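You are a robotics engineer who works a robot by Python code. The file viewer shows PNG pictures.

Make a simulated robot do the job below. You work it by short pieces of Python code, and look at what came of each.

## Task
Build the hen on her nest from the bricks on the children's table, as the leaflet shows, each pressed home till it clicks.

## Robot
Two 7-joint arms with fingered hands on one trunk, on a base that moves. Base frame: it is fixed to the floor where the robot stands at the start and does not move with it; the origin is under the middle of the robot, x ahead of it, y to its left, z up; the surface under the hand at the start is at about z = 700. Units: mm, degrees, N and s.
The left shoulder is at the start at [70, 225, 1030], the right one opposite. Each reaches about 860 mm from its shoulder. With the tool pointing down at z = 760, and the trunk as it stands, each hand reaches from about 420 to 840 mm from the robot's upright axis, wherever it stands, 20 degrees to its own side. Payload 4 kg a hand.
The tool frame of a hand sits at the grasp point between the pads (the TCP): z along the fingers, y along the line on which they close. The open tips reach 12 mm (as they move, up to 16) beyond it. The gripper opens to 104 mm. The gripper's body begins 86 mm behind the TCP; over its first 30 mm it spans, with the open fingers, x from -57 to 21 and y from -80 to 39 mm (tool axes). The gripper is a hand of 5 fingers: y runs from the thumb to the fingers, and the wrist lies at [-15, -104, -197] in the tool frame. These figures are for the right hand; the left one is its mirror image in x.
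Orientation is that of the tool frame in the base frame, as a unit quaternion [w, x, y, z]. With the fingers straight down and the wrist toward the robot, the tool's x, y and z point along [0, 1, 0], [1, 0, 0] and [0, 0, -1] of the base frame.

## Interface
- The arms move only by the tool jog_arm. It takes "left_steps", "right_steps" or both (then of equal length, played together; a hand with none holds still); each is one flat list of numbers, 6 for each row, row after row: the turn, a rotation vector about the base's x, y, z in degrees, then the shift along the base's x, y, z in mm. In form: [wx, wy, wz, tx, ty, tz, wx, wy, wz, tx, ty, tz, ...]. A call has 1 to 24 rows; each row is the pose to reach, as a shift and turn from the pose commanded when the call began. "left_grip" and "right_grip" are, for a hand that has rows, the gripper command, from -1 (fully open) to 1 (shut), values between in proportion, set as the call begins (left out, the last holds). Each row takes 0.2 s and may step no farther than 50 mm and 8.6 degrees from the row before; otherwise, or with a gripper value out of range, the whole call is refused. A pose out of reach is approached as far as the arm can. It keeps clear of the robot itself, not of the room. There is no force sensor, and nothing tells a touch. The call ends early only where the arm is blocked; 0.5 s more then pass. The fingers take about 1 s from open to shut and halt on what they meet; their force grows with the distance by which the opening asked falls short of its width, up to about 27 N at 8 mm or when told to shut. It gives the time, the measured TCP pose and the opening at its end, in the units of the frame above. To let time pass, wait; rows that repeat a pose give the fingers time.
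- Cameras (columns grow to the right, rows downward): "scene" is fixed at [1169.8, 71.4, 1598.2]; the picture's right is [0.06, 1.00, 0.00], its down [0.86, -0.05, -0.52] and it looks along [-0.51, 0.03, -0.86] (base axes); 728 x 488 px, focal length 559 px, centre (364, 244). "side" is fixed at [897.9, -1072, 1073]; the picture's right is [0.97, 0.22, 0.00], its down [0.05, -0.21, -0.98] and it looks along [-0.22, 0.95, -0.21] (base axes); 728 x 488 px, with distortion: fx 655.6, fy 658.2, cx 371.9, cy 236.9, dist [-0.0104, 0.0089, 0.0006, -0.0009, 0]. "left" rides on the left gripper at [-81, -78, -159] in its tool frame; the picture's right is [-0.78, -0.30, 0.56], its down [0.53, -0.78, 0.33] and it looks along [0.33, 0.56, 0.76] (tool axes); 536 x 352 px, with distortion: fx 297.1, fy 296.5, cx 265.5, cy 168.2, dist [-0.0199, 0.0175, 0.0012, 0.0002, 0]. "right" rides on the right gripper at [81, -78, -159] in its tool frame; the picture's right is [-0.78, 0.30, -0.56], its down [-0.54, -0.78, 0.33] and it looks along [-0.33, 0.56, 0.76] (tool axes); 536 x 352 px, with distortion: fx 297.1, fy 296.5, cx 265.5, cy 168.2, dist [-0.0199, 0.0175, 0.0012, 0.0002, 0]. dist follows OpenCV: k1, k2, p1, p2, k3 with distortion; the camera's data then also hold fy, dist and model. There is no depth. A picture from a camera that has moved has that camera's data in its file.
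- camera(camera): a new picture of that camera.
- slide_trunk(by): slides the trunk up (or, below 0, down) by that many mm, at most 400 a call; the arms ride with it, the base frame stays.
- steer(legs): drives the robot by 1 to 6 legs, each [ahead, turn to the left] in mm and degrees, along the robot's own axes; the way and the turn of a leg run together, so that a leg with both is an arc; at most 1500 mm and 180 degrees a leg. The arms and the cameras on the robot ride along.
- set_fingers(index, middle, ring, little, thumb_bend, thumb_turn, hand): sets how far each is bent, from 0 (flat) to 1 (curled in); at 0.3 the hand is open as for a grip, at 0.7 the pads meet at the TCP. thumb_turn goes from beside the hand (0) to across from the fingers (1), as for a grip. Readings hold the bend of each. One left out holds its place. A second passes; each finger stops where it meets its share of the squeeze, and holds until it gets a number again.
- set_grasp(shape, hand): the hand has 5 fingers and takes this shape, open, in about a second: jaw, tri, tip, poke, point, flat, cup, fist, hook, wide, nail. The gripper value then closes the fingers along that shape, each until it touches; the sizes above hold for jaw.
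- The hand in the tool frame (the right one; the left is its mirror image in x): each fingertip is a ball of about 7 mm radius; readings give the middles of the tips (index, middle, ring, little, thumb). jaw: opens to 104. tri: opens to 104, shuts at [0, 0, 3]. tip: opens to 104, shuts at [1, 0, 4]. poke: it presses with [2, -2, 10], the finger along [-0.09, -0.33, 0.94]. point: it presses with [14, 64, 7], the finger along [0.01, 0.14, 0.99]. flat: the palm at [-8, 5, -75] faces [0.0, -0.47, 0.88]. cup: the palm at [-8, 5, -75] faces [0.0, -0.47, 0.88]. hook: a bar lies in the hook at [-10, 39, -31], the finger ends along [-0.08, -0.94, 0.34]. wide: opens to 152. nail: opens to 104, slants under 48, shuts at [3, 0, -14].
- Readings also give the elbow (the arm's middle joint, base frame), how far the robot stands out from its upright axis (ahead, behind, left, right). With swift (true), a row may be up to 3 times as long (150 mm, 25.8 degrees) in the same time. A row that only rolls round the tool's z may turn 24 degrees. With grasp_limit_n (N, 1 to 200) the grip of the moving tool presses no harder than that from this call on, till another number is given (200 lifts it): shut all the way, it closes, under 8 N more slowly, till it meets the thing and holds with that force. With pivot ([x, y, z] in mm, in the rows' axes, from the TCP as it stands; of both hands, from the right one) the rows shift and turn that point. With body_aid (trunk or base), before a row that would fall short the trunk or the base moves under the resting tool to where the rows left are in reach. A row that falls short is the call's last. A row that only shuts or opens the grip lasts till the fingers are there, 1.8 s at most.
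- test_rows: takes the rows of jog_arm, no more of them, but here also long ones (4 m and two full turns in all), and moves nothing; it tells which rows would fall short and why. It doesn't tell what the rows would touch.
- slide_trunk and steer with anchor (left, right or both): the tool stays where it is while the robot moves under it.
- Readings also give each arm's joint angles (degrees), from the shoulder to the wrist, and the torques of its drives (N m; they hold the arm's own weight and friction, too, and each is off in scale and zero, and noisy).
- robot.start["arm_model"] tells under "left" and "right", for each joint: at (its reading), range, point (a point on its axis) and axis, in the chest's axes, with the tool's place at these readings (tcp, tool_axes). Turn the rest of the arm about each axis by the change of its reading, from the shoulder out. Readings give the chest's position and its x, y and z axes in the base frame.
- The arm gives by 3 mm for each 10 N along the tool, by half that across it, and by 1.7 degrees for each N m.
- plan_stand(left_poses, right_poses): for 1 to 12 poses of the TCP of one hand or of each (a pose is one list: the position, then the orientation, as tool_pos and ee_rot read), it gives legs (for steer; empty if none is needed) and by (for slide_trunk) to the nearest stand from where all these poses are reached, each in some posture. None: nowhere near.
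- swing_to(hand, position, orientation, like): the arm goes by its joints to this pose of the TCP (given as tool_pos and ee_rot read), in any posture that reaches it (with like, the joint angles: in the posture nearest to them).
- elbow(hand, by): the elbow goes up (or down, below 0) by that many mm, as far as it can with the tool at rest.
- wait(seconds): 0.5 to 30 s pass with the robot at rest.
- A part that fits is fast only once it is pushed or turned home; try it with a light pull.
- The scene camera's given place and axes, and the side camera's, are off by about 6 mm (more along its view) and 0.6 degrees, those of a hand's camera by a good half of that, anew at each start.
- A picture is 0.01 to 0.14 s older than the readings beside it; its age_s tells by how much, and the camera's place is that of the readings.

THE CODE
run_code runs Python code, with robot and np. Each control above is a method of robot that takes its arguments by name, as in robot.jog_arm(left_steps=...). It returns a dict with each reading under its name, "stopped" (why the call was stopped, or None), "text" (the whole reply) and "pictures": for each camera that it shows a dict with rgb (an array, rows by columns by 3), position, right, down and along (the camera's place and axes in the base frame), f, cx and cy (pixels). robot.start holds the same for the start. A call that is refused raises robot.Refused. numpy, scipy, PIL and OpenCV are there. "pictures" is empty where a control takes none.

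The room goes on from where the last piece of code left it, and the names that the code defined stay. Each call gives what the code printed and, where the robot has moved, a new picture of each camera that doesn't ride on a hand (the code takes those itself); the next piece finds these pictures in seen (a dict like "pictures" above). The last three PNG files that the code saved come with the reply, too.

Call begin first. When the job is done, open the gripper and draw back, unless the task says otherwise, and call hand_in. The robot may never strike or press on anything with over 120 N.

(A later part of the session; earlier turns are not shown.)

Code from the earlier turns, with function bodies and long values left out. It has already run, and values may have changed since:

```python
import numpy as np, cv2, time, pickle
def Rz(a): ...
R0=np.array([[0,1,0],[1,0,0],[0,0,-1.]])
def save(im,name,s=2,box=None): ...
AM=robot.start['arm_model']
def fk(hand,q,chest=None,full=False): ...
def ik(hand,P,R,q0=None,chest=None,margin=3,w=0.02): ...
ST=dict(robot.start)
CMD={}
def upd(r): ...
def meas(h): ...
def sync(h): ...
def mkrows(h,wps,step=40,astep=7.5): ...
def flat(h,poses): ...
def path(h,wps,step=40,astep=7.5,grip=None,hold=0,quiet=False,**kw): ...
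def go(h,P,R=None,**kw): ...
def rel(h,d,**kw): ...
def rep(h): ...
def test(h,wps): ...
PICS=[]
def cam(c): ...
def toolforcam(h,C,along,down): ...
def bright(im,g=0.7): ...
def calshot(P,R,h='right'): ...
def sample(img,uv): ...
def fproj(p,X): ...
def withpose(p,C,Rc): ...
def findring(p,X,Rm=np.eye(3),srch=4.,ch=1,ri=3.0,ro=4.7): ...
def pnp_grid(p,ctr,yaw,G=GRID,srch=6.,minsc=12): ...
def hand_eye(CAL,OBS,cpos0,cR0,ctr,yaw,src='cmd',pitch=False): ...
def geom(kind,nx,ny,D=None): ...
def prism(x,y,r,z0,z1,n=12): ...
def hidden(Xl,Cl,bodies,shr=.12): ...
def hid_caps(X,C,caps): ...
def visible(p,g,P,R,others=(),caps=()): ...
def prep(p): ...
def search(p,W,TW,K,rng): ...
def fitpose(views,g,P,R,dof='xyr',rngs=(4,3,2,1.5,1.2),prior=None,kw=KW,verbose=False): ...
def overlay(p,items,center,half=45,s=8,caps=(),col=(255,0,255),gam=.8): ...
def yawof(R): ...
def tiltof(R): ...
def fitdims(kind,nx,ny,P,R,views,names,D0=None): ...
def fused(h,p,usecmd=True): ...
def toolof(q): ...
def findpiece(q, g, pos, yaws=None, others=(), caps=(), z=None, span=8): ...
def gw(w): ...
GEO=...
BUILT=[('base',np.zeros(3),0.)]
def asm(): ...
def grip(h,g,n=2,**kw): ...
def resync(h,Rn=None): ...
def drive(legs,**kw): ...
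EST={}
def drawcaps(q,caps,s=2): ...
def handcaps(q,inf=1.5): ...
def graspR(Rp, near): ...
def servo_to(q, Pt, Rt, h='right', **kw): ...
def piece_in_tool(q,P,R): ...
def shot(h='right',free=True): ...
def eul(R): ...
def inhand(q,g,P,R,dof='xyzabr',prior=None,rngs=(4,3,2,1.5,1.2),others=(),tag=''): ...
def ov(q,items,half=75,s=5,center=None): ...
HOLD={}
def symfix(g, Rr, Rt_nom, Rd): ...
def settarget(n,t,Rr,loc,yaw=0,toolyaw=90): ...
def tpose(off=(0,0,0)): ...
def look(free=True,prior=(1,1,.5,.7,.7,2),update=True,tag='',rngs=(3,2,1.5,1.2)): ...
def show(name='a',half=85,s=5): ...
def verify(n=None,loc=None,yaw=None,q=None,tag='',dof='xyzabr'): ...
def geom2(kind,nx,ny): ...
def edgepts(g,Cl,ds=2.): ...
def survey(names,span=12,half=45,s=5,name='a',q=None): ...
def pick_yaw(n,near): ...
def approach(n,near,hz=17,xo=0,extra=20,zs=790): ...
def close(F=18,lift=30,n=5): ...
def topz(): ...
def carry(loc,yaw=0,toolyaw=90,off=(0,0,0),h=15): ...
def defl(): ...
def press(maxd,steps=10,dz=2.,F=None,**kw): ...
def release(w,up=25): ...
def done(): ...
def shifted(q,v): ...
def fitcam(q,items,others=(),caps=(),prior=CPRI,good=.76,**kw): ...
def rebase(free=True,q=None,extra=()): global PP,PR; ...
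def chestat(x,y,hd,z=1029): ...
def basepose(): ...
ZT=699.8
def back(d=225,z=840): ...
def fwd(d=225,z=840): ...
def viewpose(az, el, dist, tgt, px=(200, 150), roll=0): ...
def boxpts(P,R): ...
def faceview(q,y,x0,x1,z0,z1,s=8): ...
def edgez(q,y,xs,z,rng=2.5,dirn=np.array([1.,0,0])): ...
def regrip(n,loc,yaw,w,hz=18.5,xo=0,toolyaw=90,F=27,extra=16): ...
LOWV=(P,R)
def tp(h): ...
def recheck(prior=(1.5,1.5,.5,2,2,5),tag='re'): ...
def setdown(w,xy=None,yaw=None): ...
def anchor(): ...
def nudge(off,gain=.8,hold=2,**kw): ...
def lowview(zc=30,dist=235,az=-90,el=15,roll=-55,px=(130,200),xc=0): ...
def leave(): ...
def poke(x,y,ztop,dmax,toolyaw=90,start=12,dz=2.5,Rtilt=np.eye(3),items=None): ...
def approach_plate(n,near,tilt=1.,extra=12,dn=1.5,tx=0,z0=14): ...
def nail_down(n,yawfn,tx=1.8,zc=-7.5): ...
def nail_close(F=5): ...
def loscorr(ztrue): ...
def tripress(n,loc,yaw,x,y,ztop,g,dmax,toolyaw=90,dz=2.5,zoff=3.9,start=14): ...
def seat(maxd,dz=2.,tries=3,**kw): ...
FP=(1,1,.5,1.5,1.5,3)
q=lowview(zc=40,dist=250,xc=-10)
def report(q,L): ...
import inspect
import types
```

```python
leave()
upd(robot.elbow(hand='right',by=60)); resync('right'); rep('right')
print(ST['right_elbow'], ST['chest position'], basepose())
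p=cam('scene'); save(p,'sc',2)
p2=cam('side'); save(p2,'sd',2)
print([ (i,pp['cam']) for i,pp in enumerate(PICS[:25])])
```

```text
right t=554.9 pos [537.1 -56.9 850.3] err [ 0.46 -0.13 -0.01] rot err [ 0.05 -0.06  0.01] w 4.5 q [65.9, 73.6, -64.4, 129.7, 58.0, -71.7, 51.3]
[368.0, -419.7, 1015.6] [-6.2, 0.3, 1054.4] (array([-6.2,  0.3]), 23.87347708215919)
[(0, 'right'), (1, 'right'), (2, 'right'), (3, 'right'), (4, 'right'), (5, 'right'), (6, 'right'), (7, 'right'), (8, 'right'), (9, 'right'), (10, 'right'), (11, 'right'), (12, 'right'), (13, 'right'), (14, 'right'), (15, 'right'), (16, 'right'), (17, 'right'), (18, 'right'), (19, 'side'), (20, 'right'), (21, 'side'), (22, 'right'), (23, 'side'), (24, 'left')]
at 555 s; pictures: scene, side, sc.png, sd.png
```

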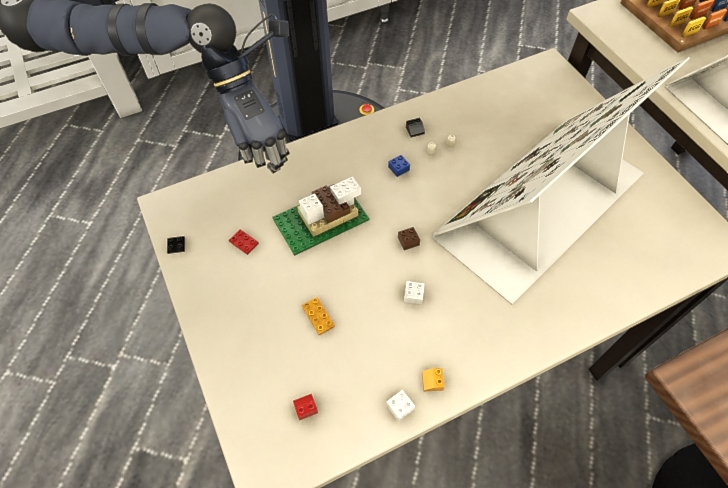

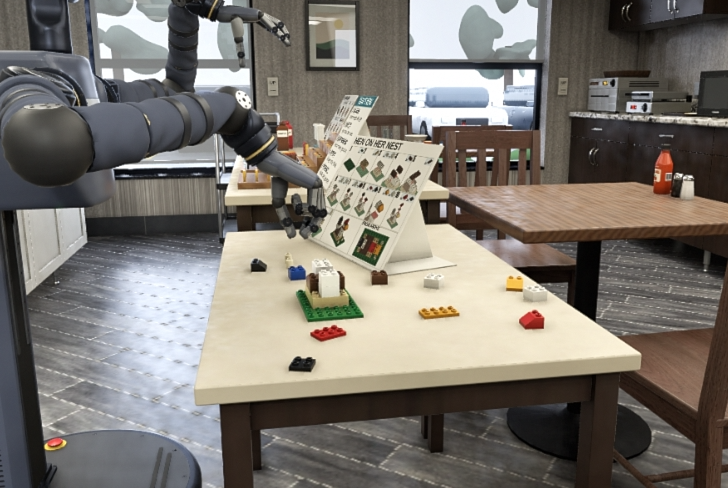

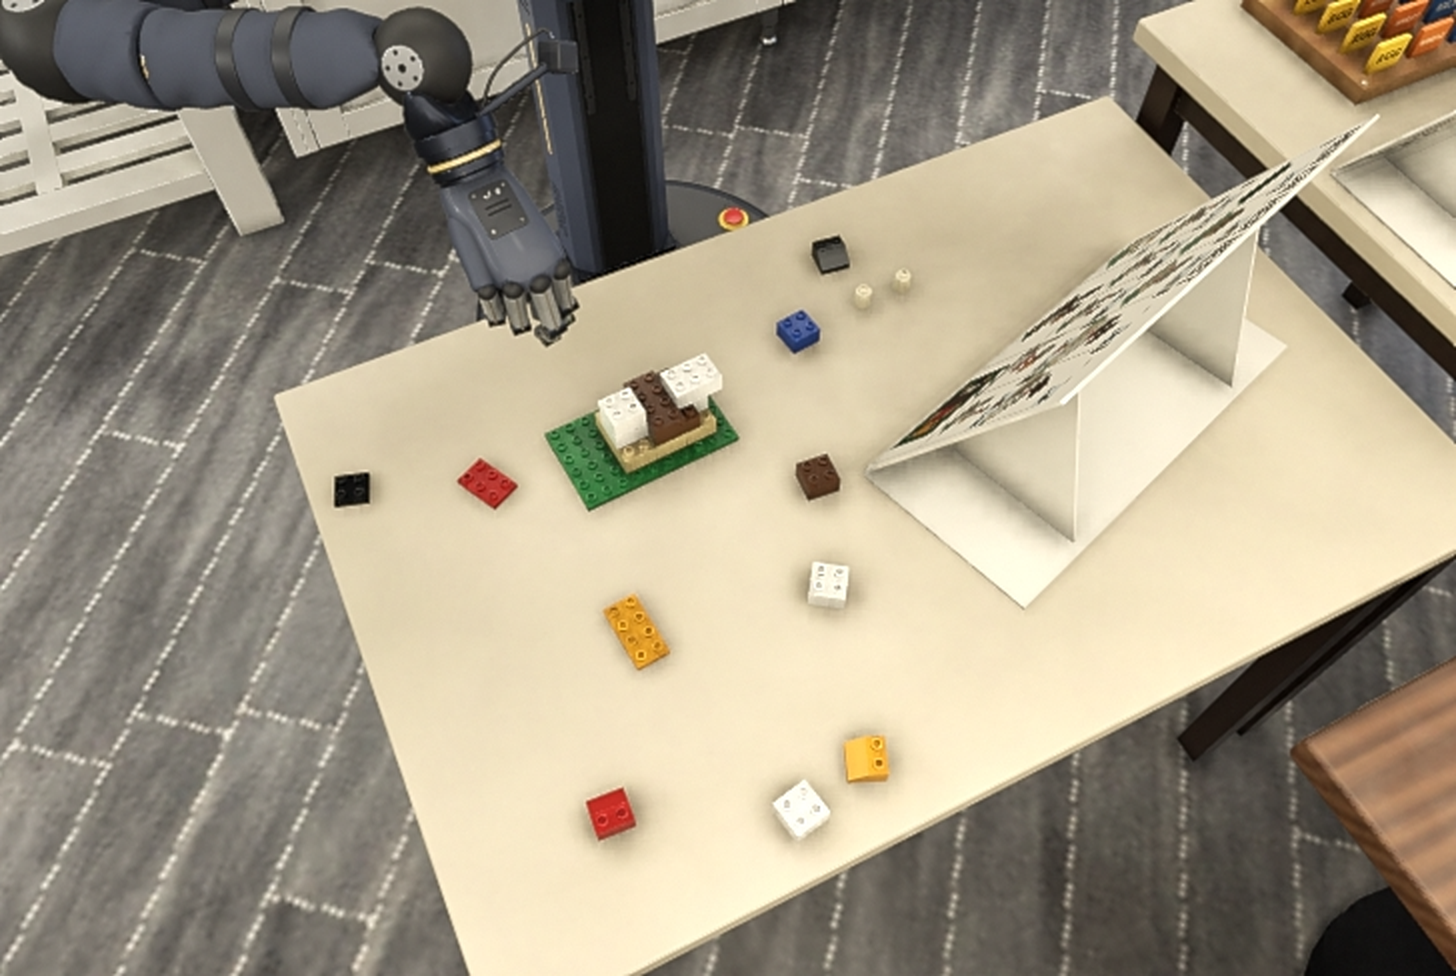

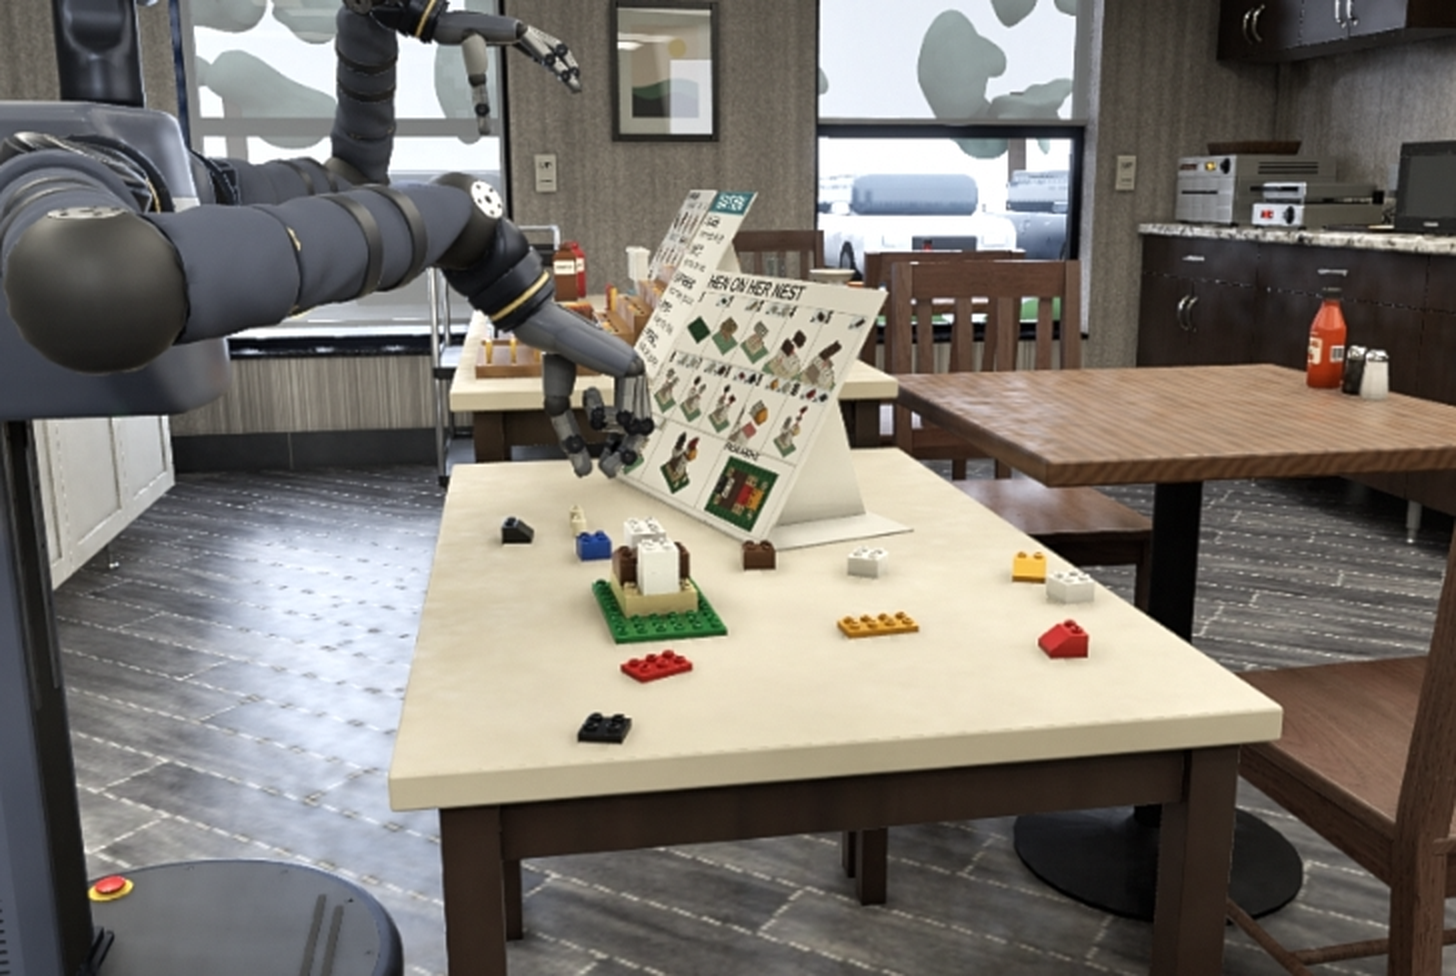

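```python
LBR=np.array([620,225,704.]);LBL=np.array([347,544,702.]);LTR=np.array([737,313,964.]);LTL=np.array([460,640,961.])
ex=(LTR-LTL);Wl=np.linalg.norm(ex);ex/=Wl; ey=(LBL-LTL);ey-=ex*(ey@ex);Hl=np.linalg.norm(ey);ey/=Hl
nl=np.cross(ex,ey);print(Wl,Hl,nl)
for p in PICS[:40]:
    if p['cam'] not in('left','right'): continue
    a=np.array(p['along']);t=((LTL-p['position'])@nl)/(a@nl);X=p['position']+a*t
    print(p['id'],p['cam'],round(t),round((X-LTL)@ex),round((X-LTL)@ey),round(a@nl,2))
```

```text
428.5638808859188 298.4349808182261 [ 0.66  0.56 -0.5 ]
0 right 295 226 143 1.0
1 right 238 218 133 1.0
2 right 237 288 132 1.0
3 right 237 365 129 1.0
4 right 236 446 132 1.0
5 right 494 670 372 0.77
6 right 455 652 406 0.77
7 right 426 667 428 0.77
8 right 438 716 439 0.77
9 right 567 810 551 0.56
10 right 931 1068 849 0.32
11 right 379 608 374 0.92
12 right 358 532 354 0.93
13 right 408 448 374 0.79
14 right 418 615 351 0.94
15 right 433 683 310 0.88
16 right 514 768 452 0.64
17 right 505 721 381 0.77
18 right 505 721 381 0.77
20 right 505 721 381 0.77
22 right 505 721 381 0.77
24 left 515 9 -96 0.99
25 right 393 527 259 0.8
26 right 800 1106 711 0.56
27 right 676 962 663 0.62
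28 right 645 942 672 0.63
29 right 651 947 676 0.62
30 right 652 947 677 0.62
31 right 677 962 663 0.62
32 right 390 632 425 0.76
33 right 383 625 426 0.77
34 right 384 625 427 0.77
35 right 381 627 427 0.77
36 right 380 626 427 0.77
37 right 380 625 427 0.77
38 right 379 626 427 0.77
39 right 379 625 427 0.77
at 555 s; pictures: none, as the robot has not moved
```

```python
save(PICS[1],'a',3)
save(PICS[2],'b',3)
save(PICS[3],'c',3)
```

```text
at 555 s; pictures: a.png, b.png, c.png
```

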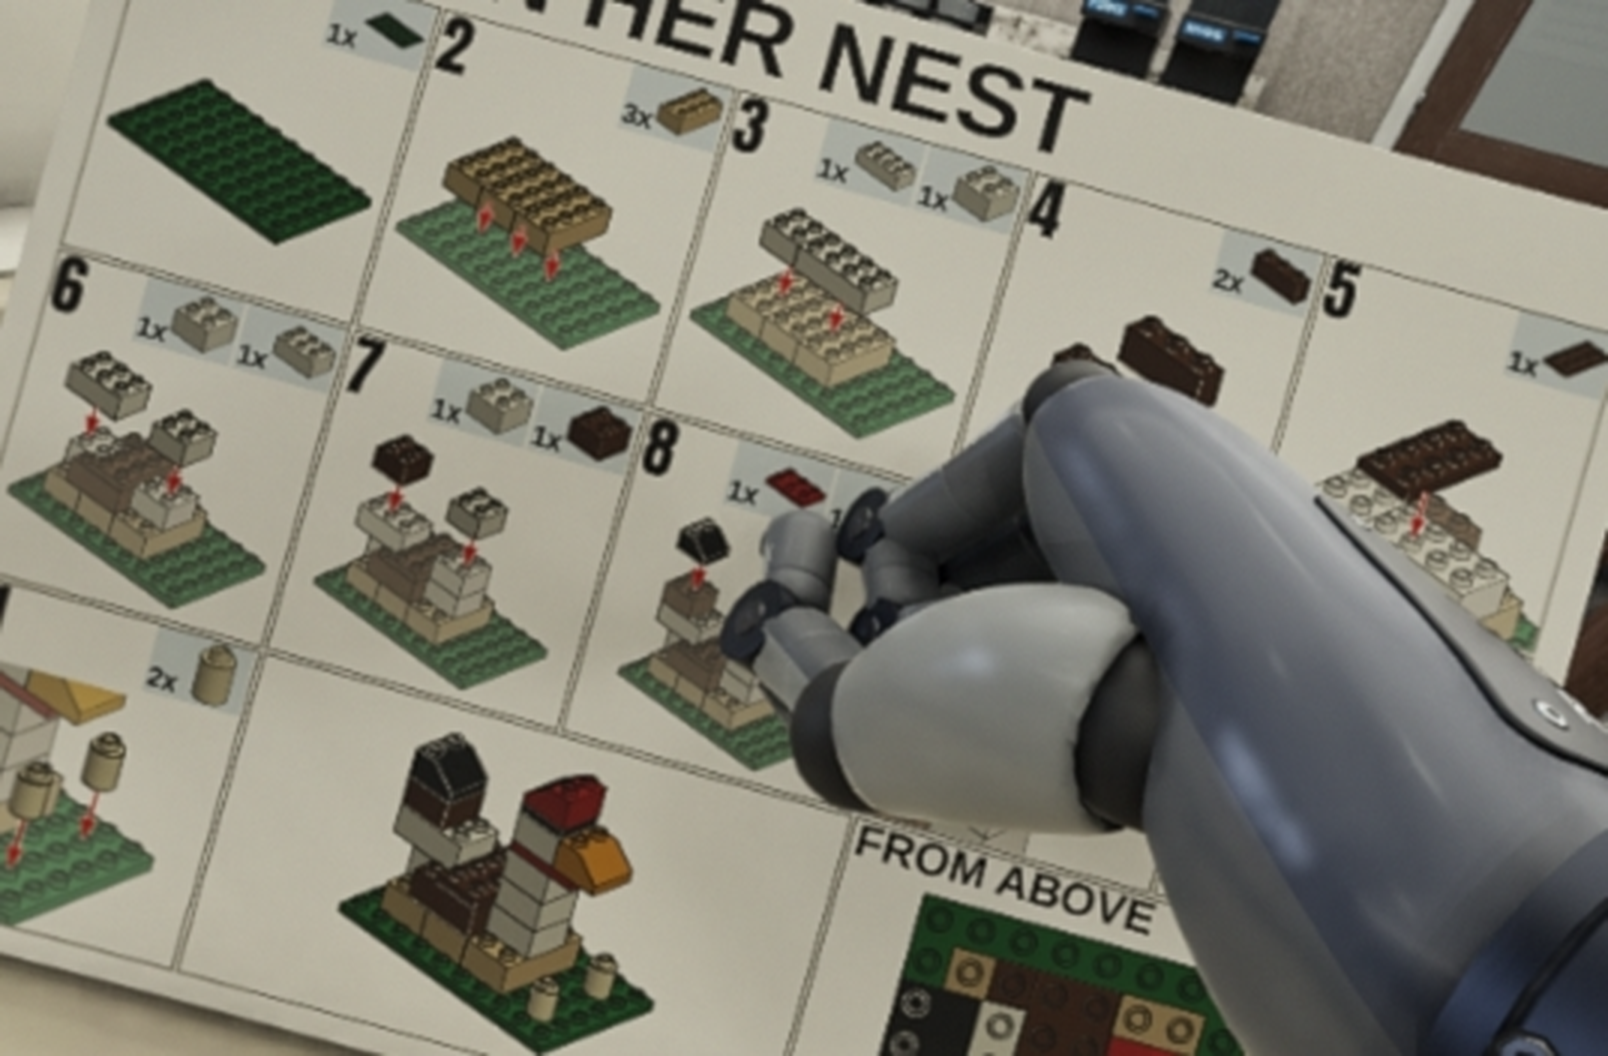

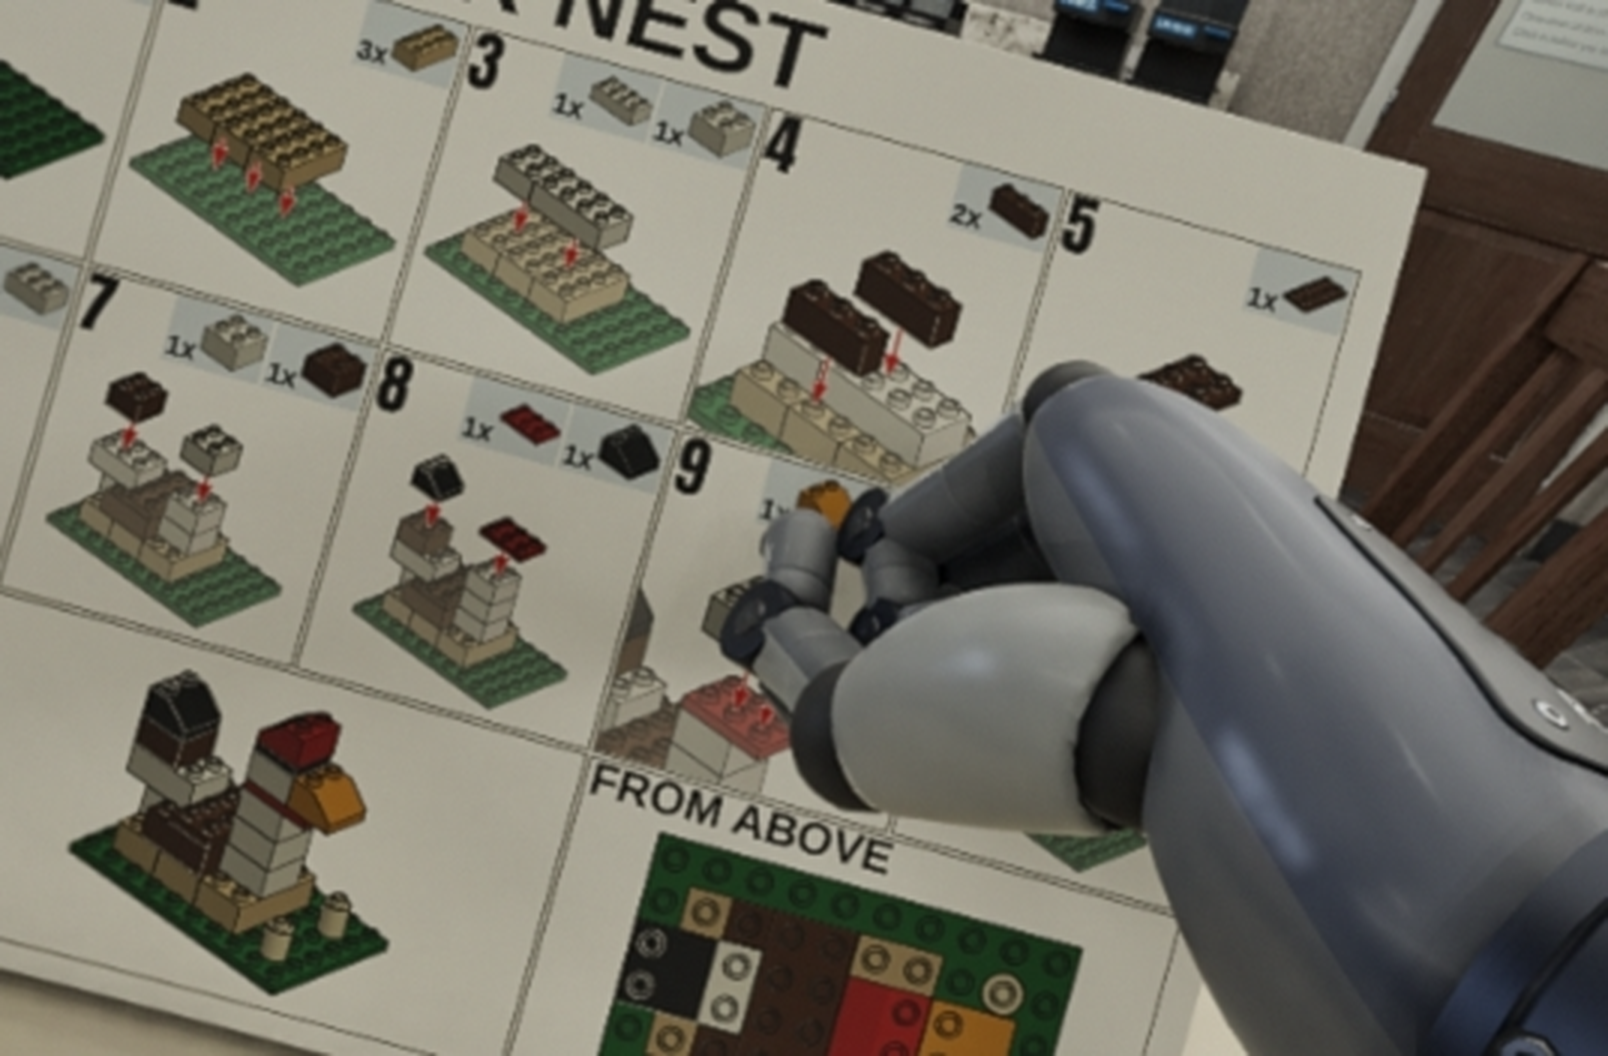

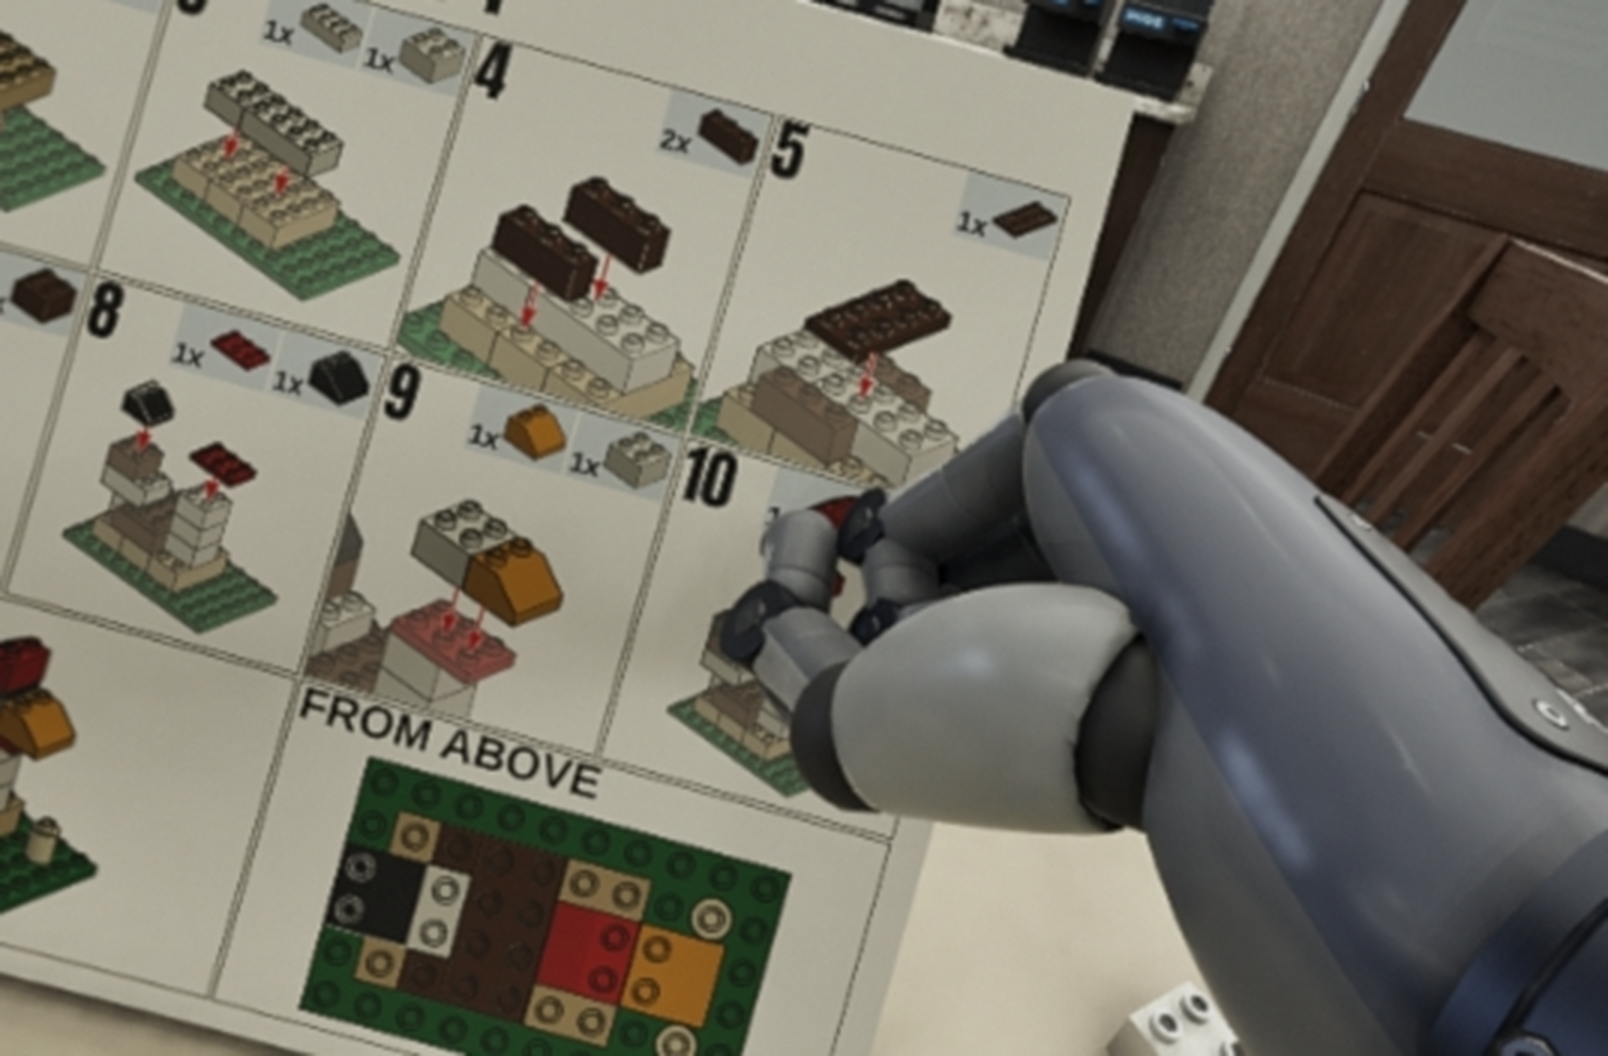

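```python
src='''
def handspheres(tips,shape='tri'):
    t=np.array(tips,float); out=[]
    def add(pts,rs,tag):
        for A,B,r in zip(pts[:-1],pts[1:],rs):
            A=np.array(A,float);B=np.array(B,float)
            for s in np.linspace(0,1,max(2,int(np.linalg.norm(B-A)/4))): out.append((A+(B-A)*s,r,tag))
    th=t[4]
    if shape=='nail':
        add([th,th+[0,-23,-1],[0,-44,-53]],[7.5,9],'thumb'); add([[0,-38,-64],[-2,-22,-88]],[16],'thenar'); f=t[0]
        add([f,f+[0,18,-6],[f[0],47,-45],[f[0],33,-85]],[7,8,9],'f0'); nf=1
    else:
        add([th,[th[0],.72*th[1]-16.5,-21],[0,-34+.25*th[1],-53]],[7,9],'thumb'); add([[0,-32+.2*th[1],-64],[-2,-22,-88]],[16],'thenar')
        nf=dict(tri=2,jaw=4).get(shape,1)
        for k in range(nf):
            f=t[k]; add([f,[f[0],.8*f[1]+18,-10],[f[0],34+.5*f[1],-37],[f[0],33,-85]],[7,8,9],'f%d'%k)
    for k in range(nf,4):
        f=t[k]; add([f,[f[0],0,-24],[f[0],30,-28],[f[0],33,-85]],[8,9,9],'f%d'%k)
    for x in(10,-10,-30,-46): add([[x,26,-92],[x*.7-5,-50,-150]],[16],'palm')
    add([[-15,-60,-155],[-15,-104,-197]],[42],'wrist'); add([[81,-78,-159],[85,-86,-172]],[24],'cam'); add([[85,-86,-175],[20,-90,-185]],[12],'cam')
    return np.array([o[0] for o in out]),np.array([o[1] for o in out]),np.array([o[2] for o in out])
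def boxdist(X,P,R,lo,hi):
    L=(X-P)@R; d=np.maximum(np.maximum(lo-L,L-hi),0); ins=np.minimum(np.maximum(lo-L,L-hi).max(1),0); return np.linalg.norm(d,axis=1)+ins
LEAF=(LTL,np.array([ex,ey,nl]).T,np.array([-3,-3,-2.]),np.array([Wl+3,Hl+3,4.]))
def obstacles(skip=()):
    O=[('leaflet',)+LEAF]; built=[b[0] for b in BUILT]
    for (n,_,_),(g,P,R) in zip(BUILT,asm()):
        if n not in skip: O.append((n,P,R,np.array([-g['a'],-g['b'],0]),np.array([g['a'],g['b'],g['h']+4.3])))
    for n,(P,R) in EST.items():
        if n not in built and n not in skip: g=GEO[n]; O.append((n,P,R,np.array([-g['a'],-g['b'],0]),np.array([g['a'],g['b'],g['h']+4.3])))
    O.append(('table',np.array([600,0,ZT]),np.eye(3),np.array([-1e3,-1e3,-30]),np.array([1e3,1e3,0.])))
    return O
def tipsfor(w,shape='tri'):
    t=np.array(ST['right_fingertips'],float); y=w/2+7
    t[0]=[6 if shape=='tri' else 1,y,4];t[4]=[0,-y,3]
    if shape=='tri': t[1]=[-11,y,4]
    return t
def clear(P,R,tips,shape='tri',skip=(),top=3):
    C,r,tag=handspheres(tips,shape); X=C@R.T+P; res=[]
    for n,Po,Ro,lo,hi in obstacles(skip):
        d=boxdist(X,Po,Ro,lo,hi)-r; k=d.argmin(); res.append((round(float(d[k]),1),n,str(tag[k])))
    return sorted(res)[:top]
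'''
open('lib20.py','w').write(src); exec(src)
print(ST['right_fingertips'], AM['right']['range'])
for n,yaws in(('wC',(-12.3,77.7)),('b22',(-71.8,18.2,108.2))):
    for y in yaws:
        P=EST[n][0]+[0,0,18];R=Rz(y)@R0
        qq,e=ik('right',P,R); print(n,y,clear(P,R,tipsfor(52),skip=[n],top=4),np.round(qq),round(e,1))
        print('   ',test('right',[(P+[0,0,130],R),(P,R)])[:300])
```

```text
[[8.4, 9.5, 4.2], [-7.8, 10.0, 3.8], [-24.8, -6.9, -54.9], [-36.6, -7.7, -62.2], [0.1, -10.2, 3.3]] [[-66.0, 170.0], [-23.0, 147.0], [-147.0, 147.0], [2.0, 144.0], [-164.0, 164.0], [-115.0, 115.0], [-172.0, 172.0]]
wC -12.3 [(-4.7, 'leaflet', 'cam'), (7.0, 'table', 'f0'), (47.5, 'b22', 'thumb'), (86.4, 'oslope', 'f0')] [ 73.   6. -78.  39.  35. -72.  77.] 0.0
    every row is in reach
right fingertips at the last pose, as now bent (base frame): [[745.0, 181.0, 714.0], [741.0, 165.0, 714.0], [721.0, 152.0, 772.0], [717.0, 140.0, 779.0], [722.0, 177.0, 714.0]]
wC 77.7 [(7.0, 'table', 'f0'), (59.9, 'leaflet', 'palm'), (80.5, 'b22', 'thumb'), (91.6, 'oslope', 'f3')] [ 75.   4. -50.   9.  82. -59. -63.] 1.7
    every row is in reach
right fingertips at the last pose, as now bent (base frame): [[726.0, 186.0, 714.0], [743.0, 183.0, 714.0], [756.0, 162.0, 772.0], [768.0, 159.0, 779.0], [731.0, 164.0, 714.0]]
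b22 -71.8 [(-8.2, 'leaflet', 'cam'), (7.0, 'table', 'f0'), (44.7, 'base', 'f3'), (54.5, 'tanC', 'f3')] [  74.  -11.  -77.   23.   40. -105.  128.] 0.1
    every row is in reach
right fingertips at the last pose, as now bent (base frame): [[634.0, 170.0, 714.0], [618.0, 165.0, 714.0], [596.0, 175.0, 772.0], [584.0, 173.0, 779.0], [619.0, 187.0, 714.0]]
b22 18.2 [(7.0, 'table', 'f0'), (25.1, 'leaflet', 'f0'), (41.3, 'wC', 'f1'), (55.6, 'base', 'thumb')] [ 65.  24. -77.  82.  33. -73.  67.] 0.0
    every row is in reach
right fingertips at the last pose, as now bent (base frame): [[629.0, 188.0, 714.0], [634.0, 172.0, 714.0], [623.0, 151.0, 772.0], [626.0, 139.0, 779.0], [612.0, 173.0, 714.0]]
b22 108.2 [(-1.3, 'leaflet', 'f1'), (7.0, 'table', 'f0'), (55.3, 'wC', 'f3'), (66.5, 'base', 'thumb')] [ 63.  17. -55.  49.  87. -74. -65.] 0.1
    every row is in reach
right fingertips at the last pose, as now bent (base frame): [[610.0, 183.0, 714.0], [626.0, 189.0, 714.0], [648.0, 178.0, 772.0], [660.0, 181.0, 779.0], [625.0, 166.0, 714.0]]
at 555 s; pictures: scene, side
```

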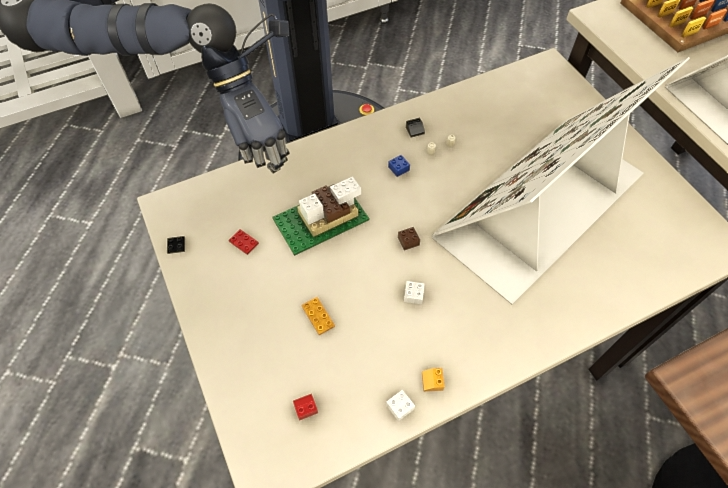

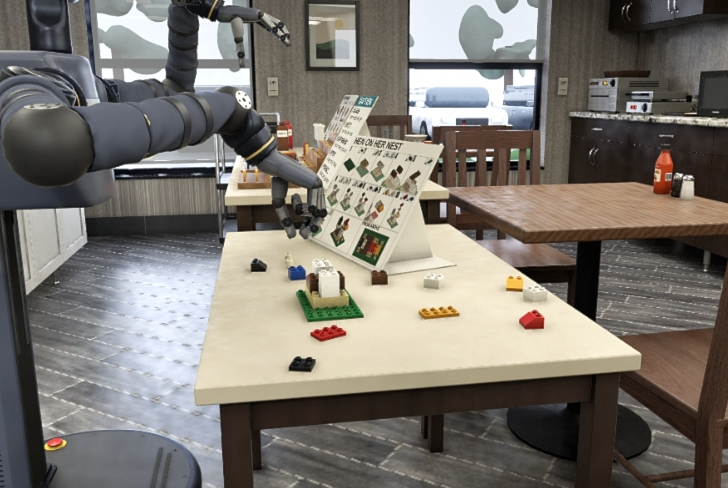

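```python
go('right',[580,-60,850],Rz(50)@R0,quiet=True); drive([[110,0]])
q=approach('wC',77,hz=18,zs=830)
print(ST['right_joint angles'],ST['right_elbow'])
save(np.hstack([ov(q,[(GEO['wC'],HOLD['P'],HOLD['R'])]),overlay(q,[],HOLD['P']+[0,0,10],75,5)]),'a',1)
```

```text
stopped None [90.1, 41.6, 24.0] [92.9, 45.3, 1053.9] 23.953181195551217 [563.0, 270.0, 598.0, 609.0]
hover [734.01 175.16 699.8 ] 77.68758879146387 0.9710982658959537 [64.9, 35.0, -67.2, 75.2, 81.4, -56.9, -21.7]
low in tool [ 0.53  0.88 21.85] [-0.11 -0.08  0.04] | world [733.46 175.52 699.8 ] [-0.    0.   77.74] n 178 inl 0.88 sd [0.08 0.06 0.3 ]
at in tool [-0.71 -1.13 18.34] [-0.13 -0.06  0.07] | world [734.5  175.28 699.8 ] [-0.    0.   77.79] n 182 inl 0.88 sd [0.08 0.06 0.36]
[63.0, 34.2, -68.7, 73.1, 81.3, -53.7, -23.5] [549.7, -184.8, 929.0]
at 563 s; pictures: scene, side, a.png
```

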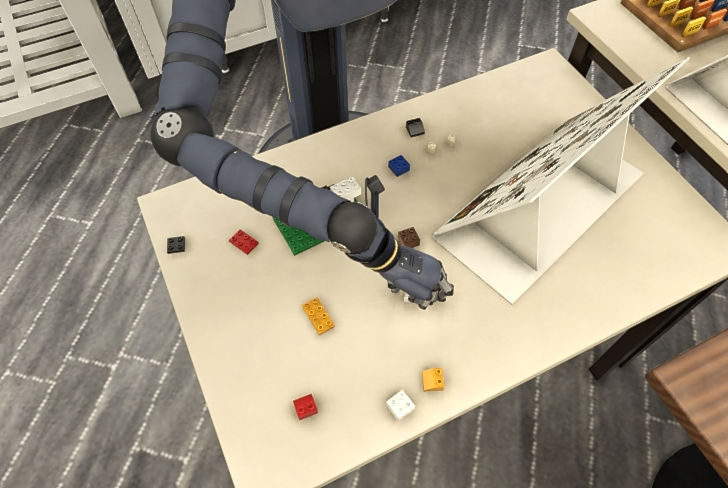

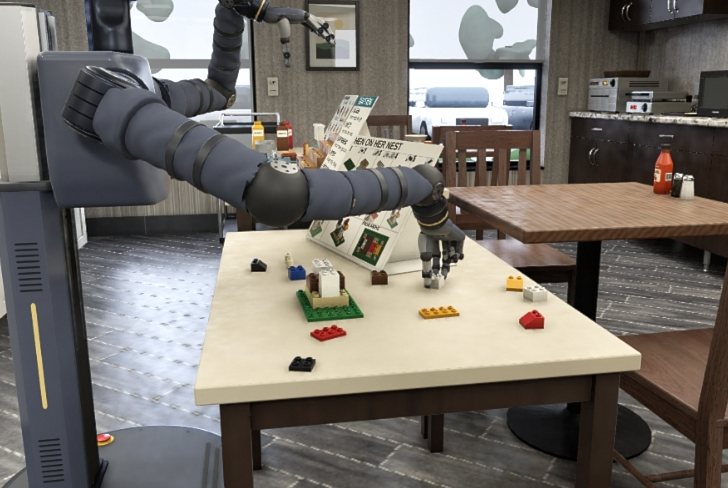

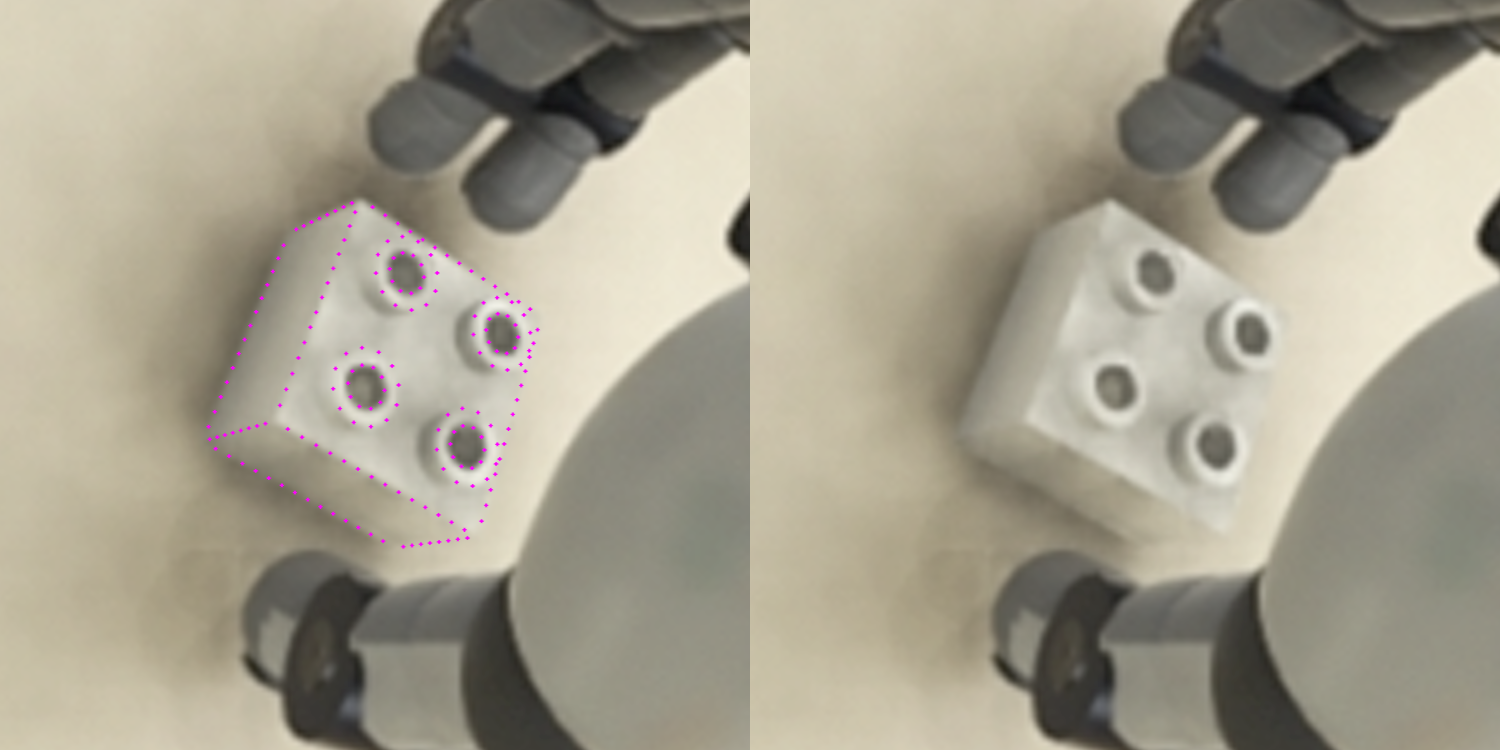

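```python
close(F=16)
c=CMD['right'][0]
path('right',[([c[0],c[1],840],None),([720,40,840],Rz(40)@R0)],quiet=True); drive([[-110,0]])
carry((16,0,64))
show('a')
```

```text
w 22.7 [[9.2, 17.5, 4.9], [-8.6, 18.9, 4.7]] [-1.2, -23.4, 2.6]
closed in tool [-1.38 -2.68 18.35] [-0.6  -0.05  3.63] | world [735.1  174.04 700.32] [-0.06 -0.36 81.34] n 135 inl 0.84 sd [0.26 0.19 0.36 0.5  0.49 0.45]
lifted in tool [-1.5  -2.59 18.39] [-0.58 -0.03  4.25] | world [733.99 173.69 729.45] [-0.07 -0.44 81.97] n 122 inl 0.83 sd [0.27 0.2  0.35 0.62 0.53 0.47]
stopped None [-11.9, -0.4, 23.9] [-10.2, -1.9, 1054.3] 23.991576667794977 [630.0, 270.0, 598.0, 577.0]
high ERR [ 1.21  0.46 33.78] ang [ 0.15  0.32 -0.2 ] | t [-1.83 -2.72 18.36] inl 0.85/132 | cam [ 0.36  0.31 -0.07  0.05] 0.82 1527 | defl [ 0.71 -0.26 -0.83] w 22.6
[61.7, 57.2, -67.1, 117.7, 44.5, -76.2, 60.5]
hover ERR [-0.68  0.45 15.03] ang [-0.05 -0.22 -0.36] | t [-1.85 -2.69 18.38] inl 0.86/141 | cam [ 0.39 -0.05 -0.16  0.07] 0.82 1435 | defl [ 0.65  0.36 -0.56] w 22.6
at 573 s; pictures: scene, side, b.png, a.png
```

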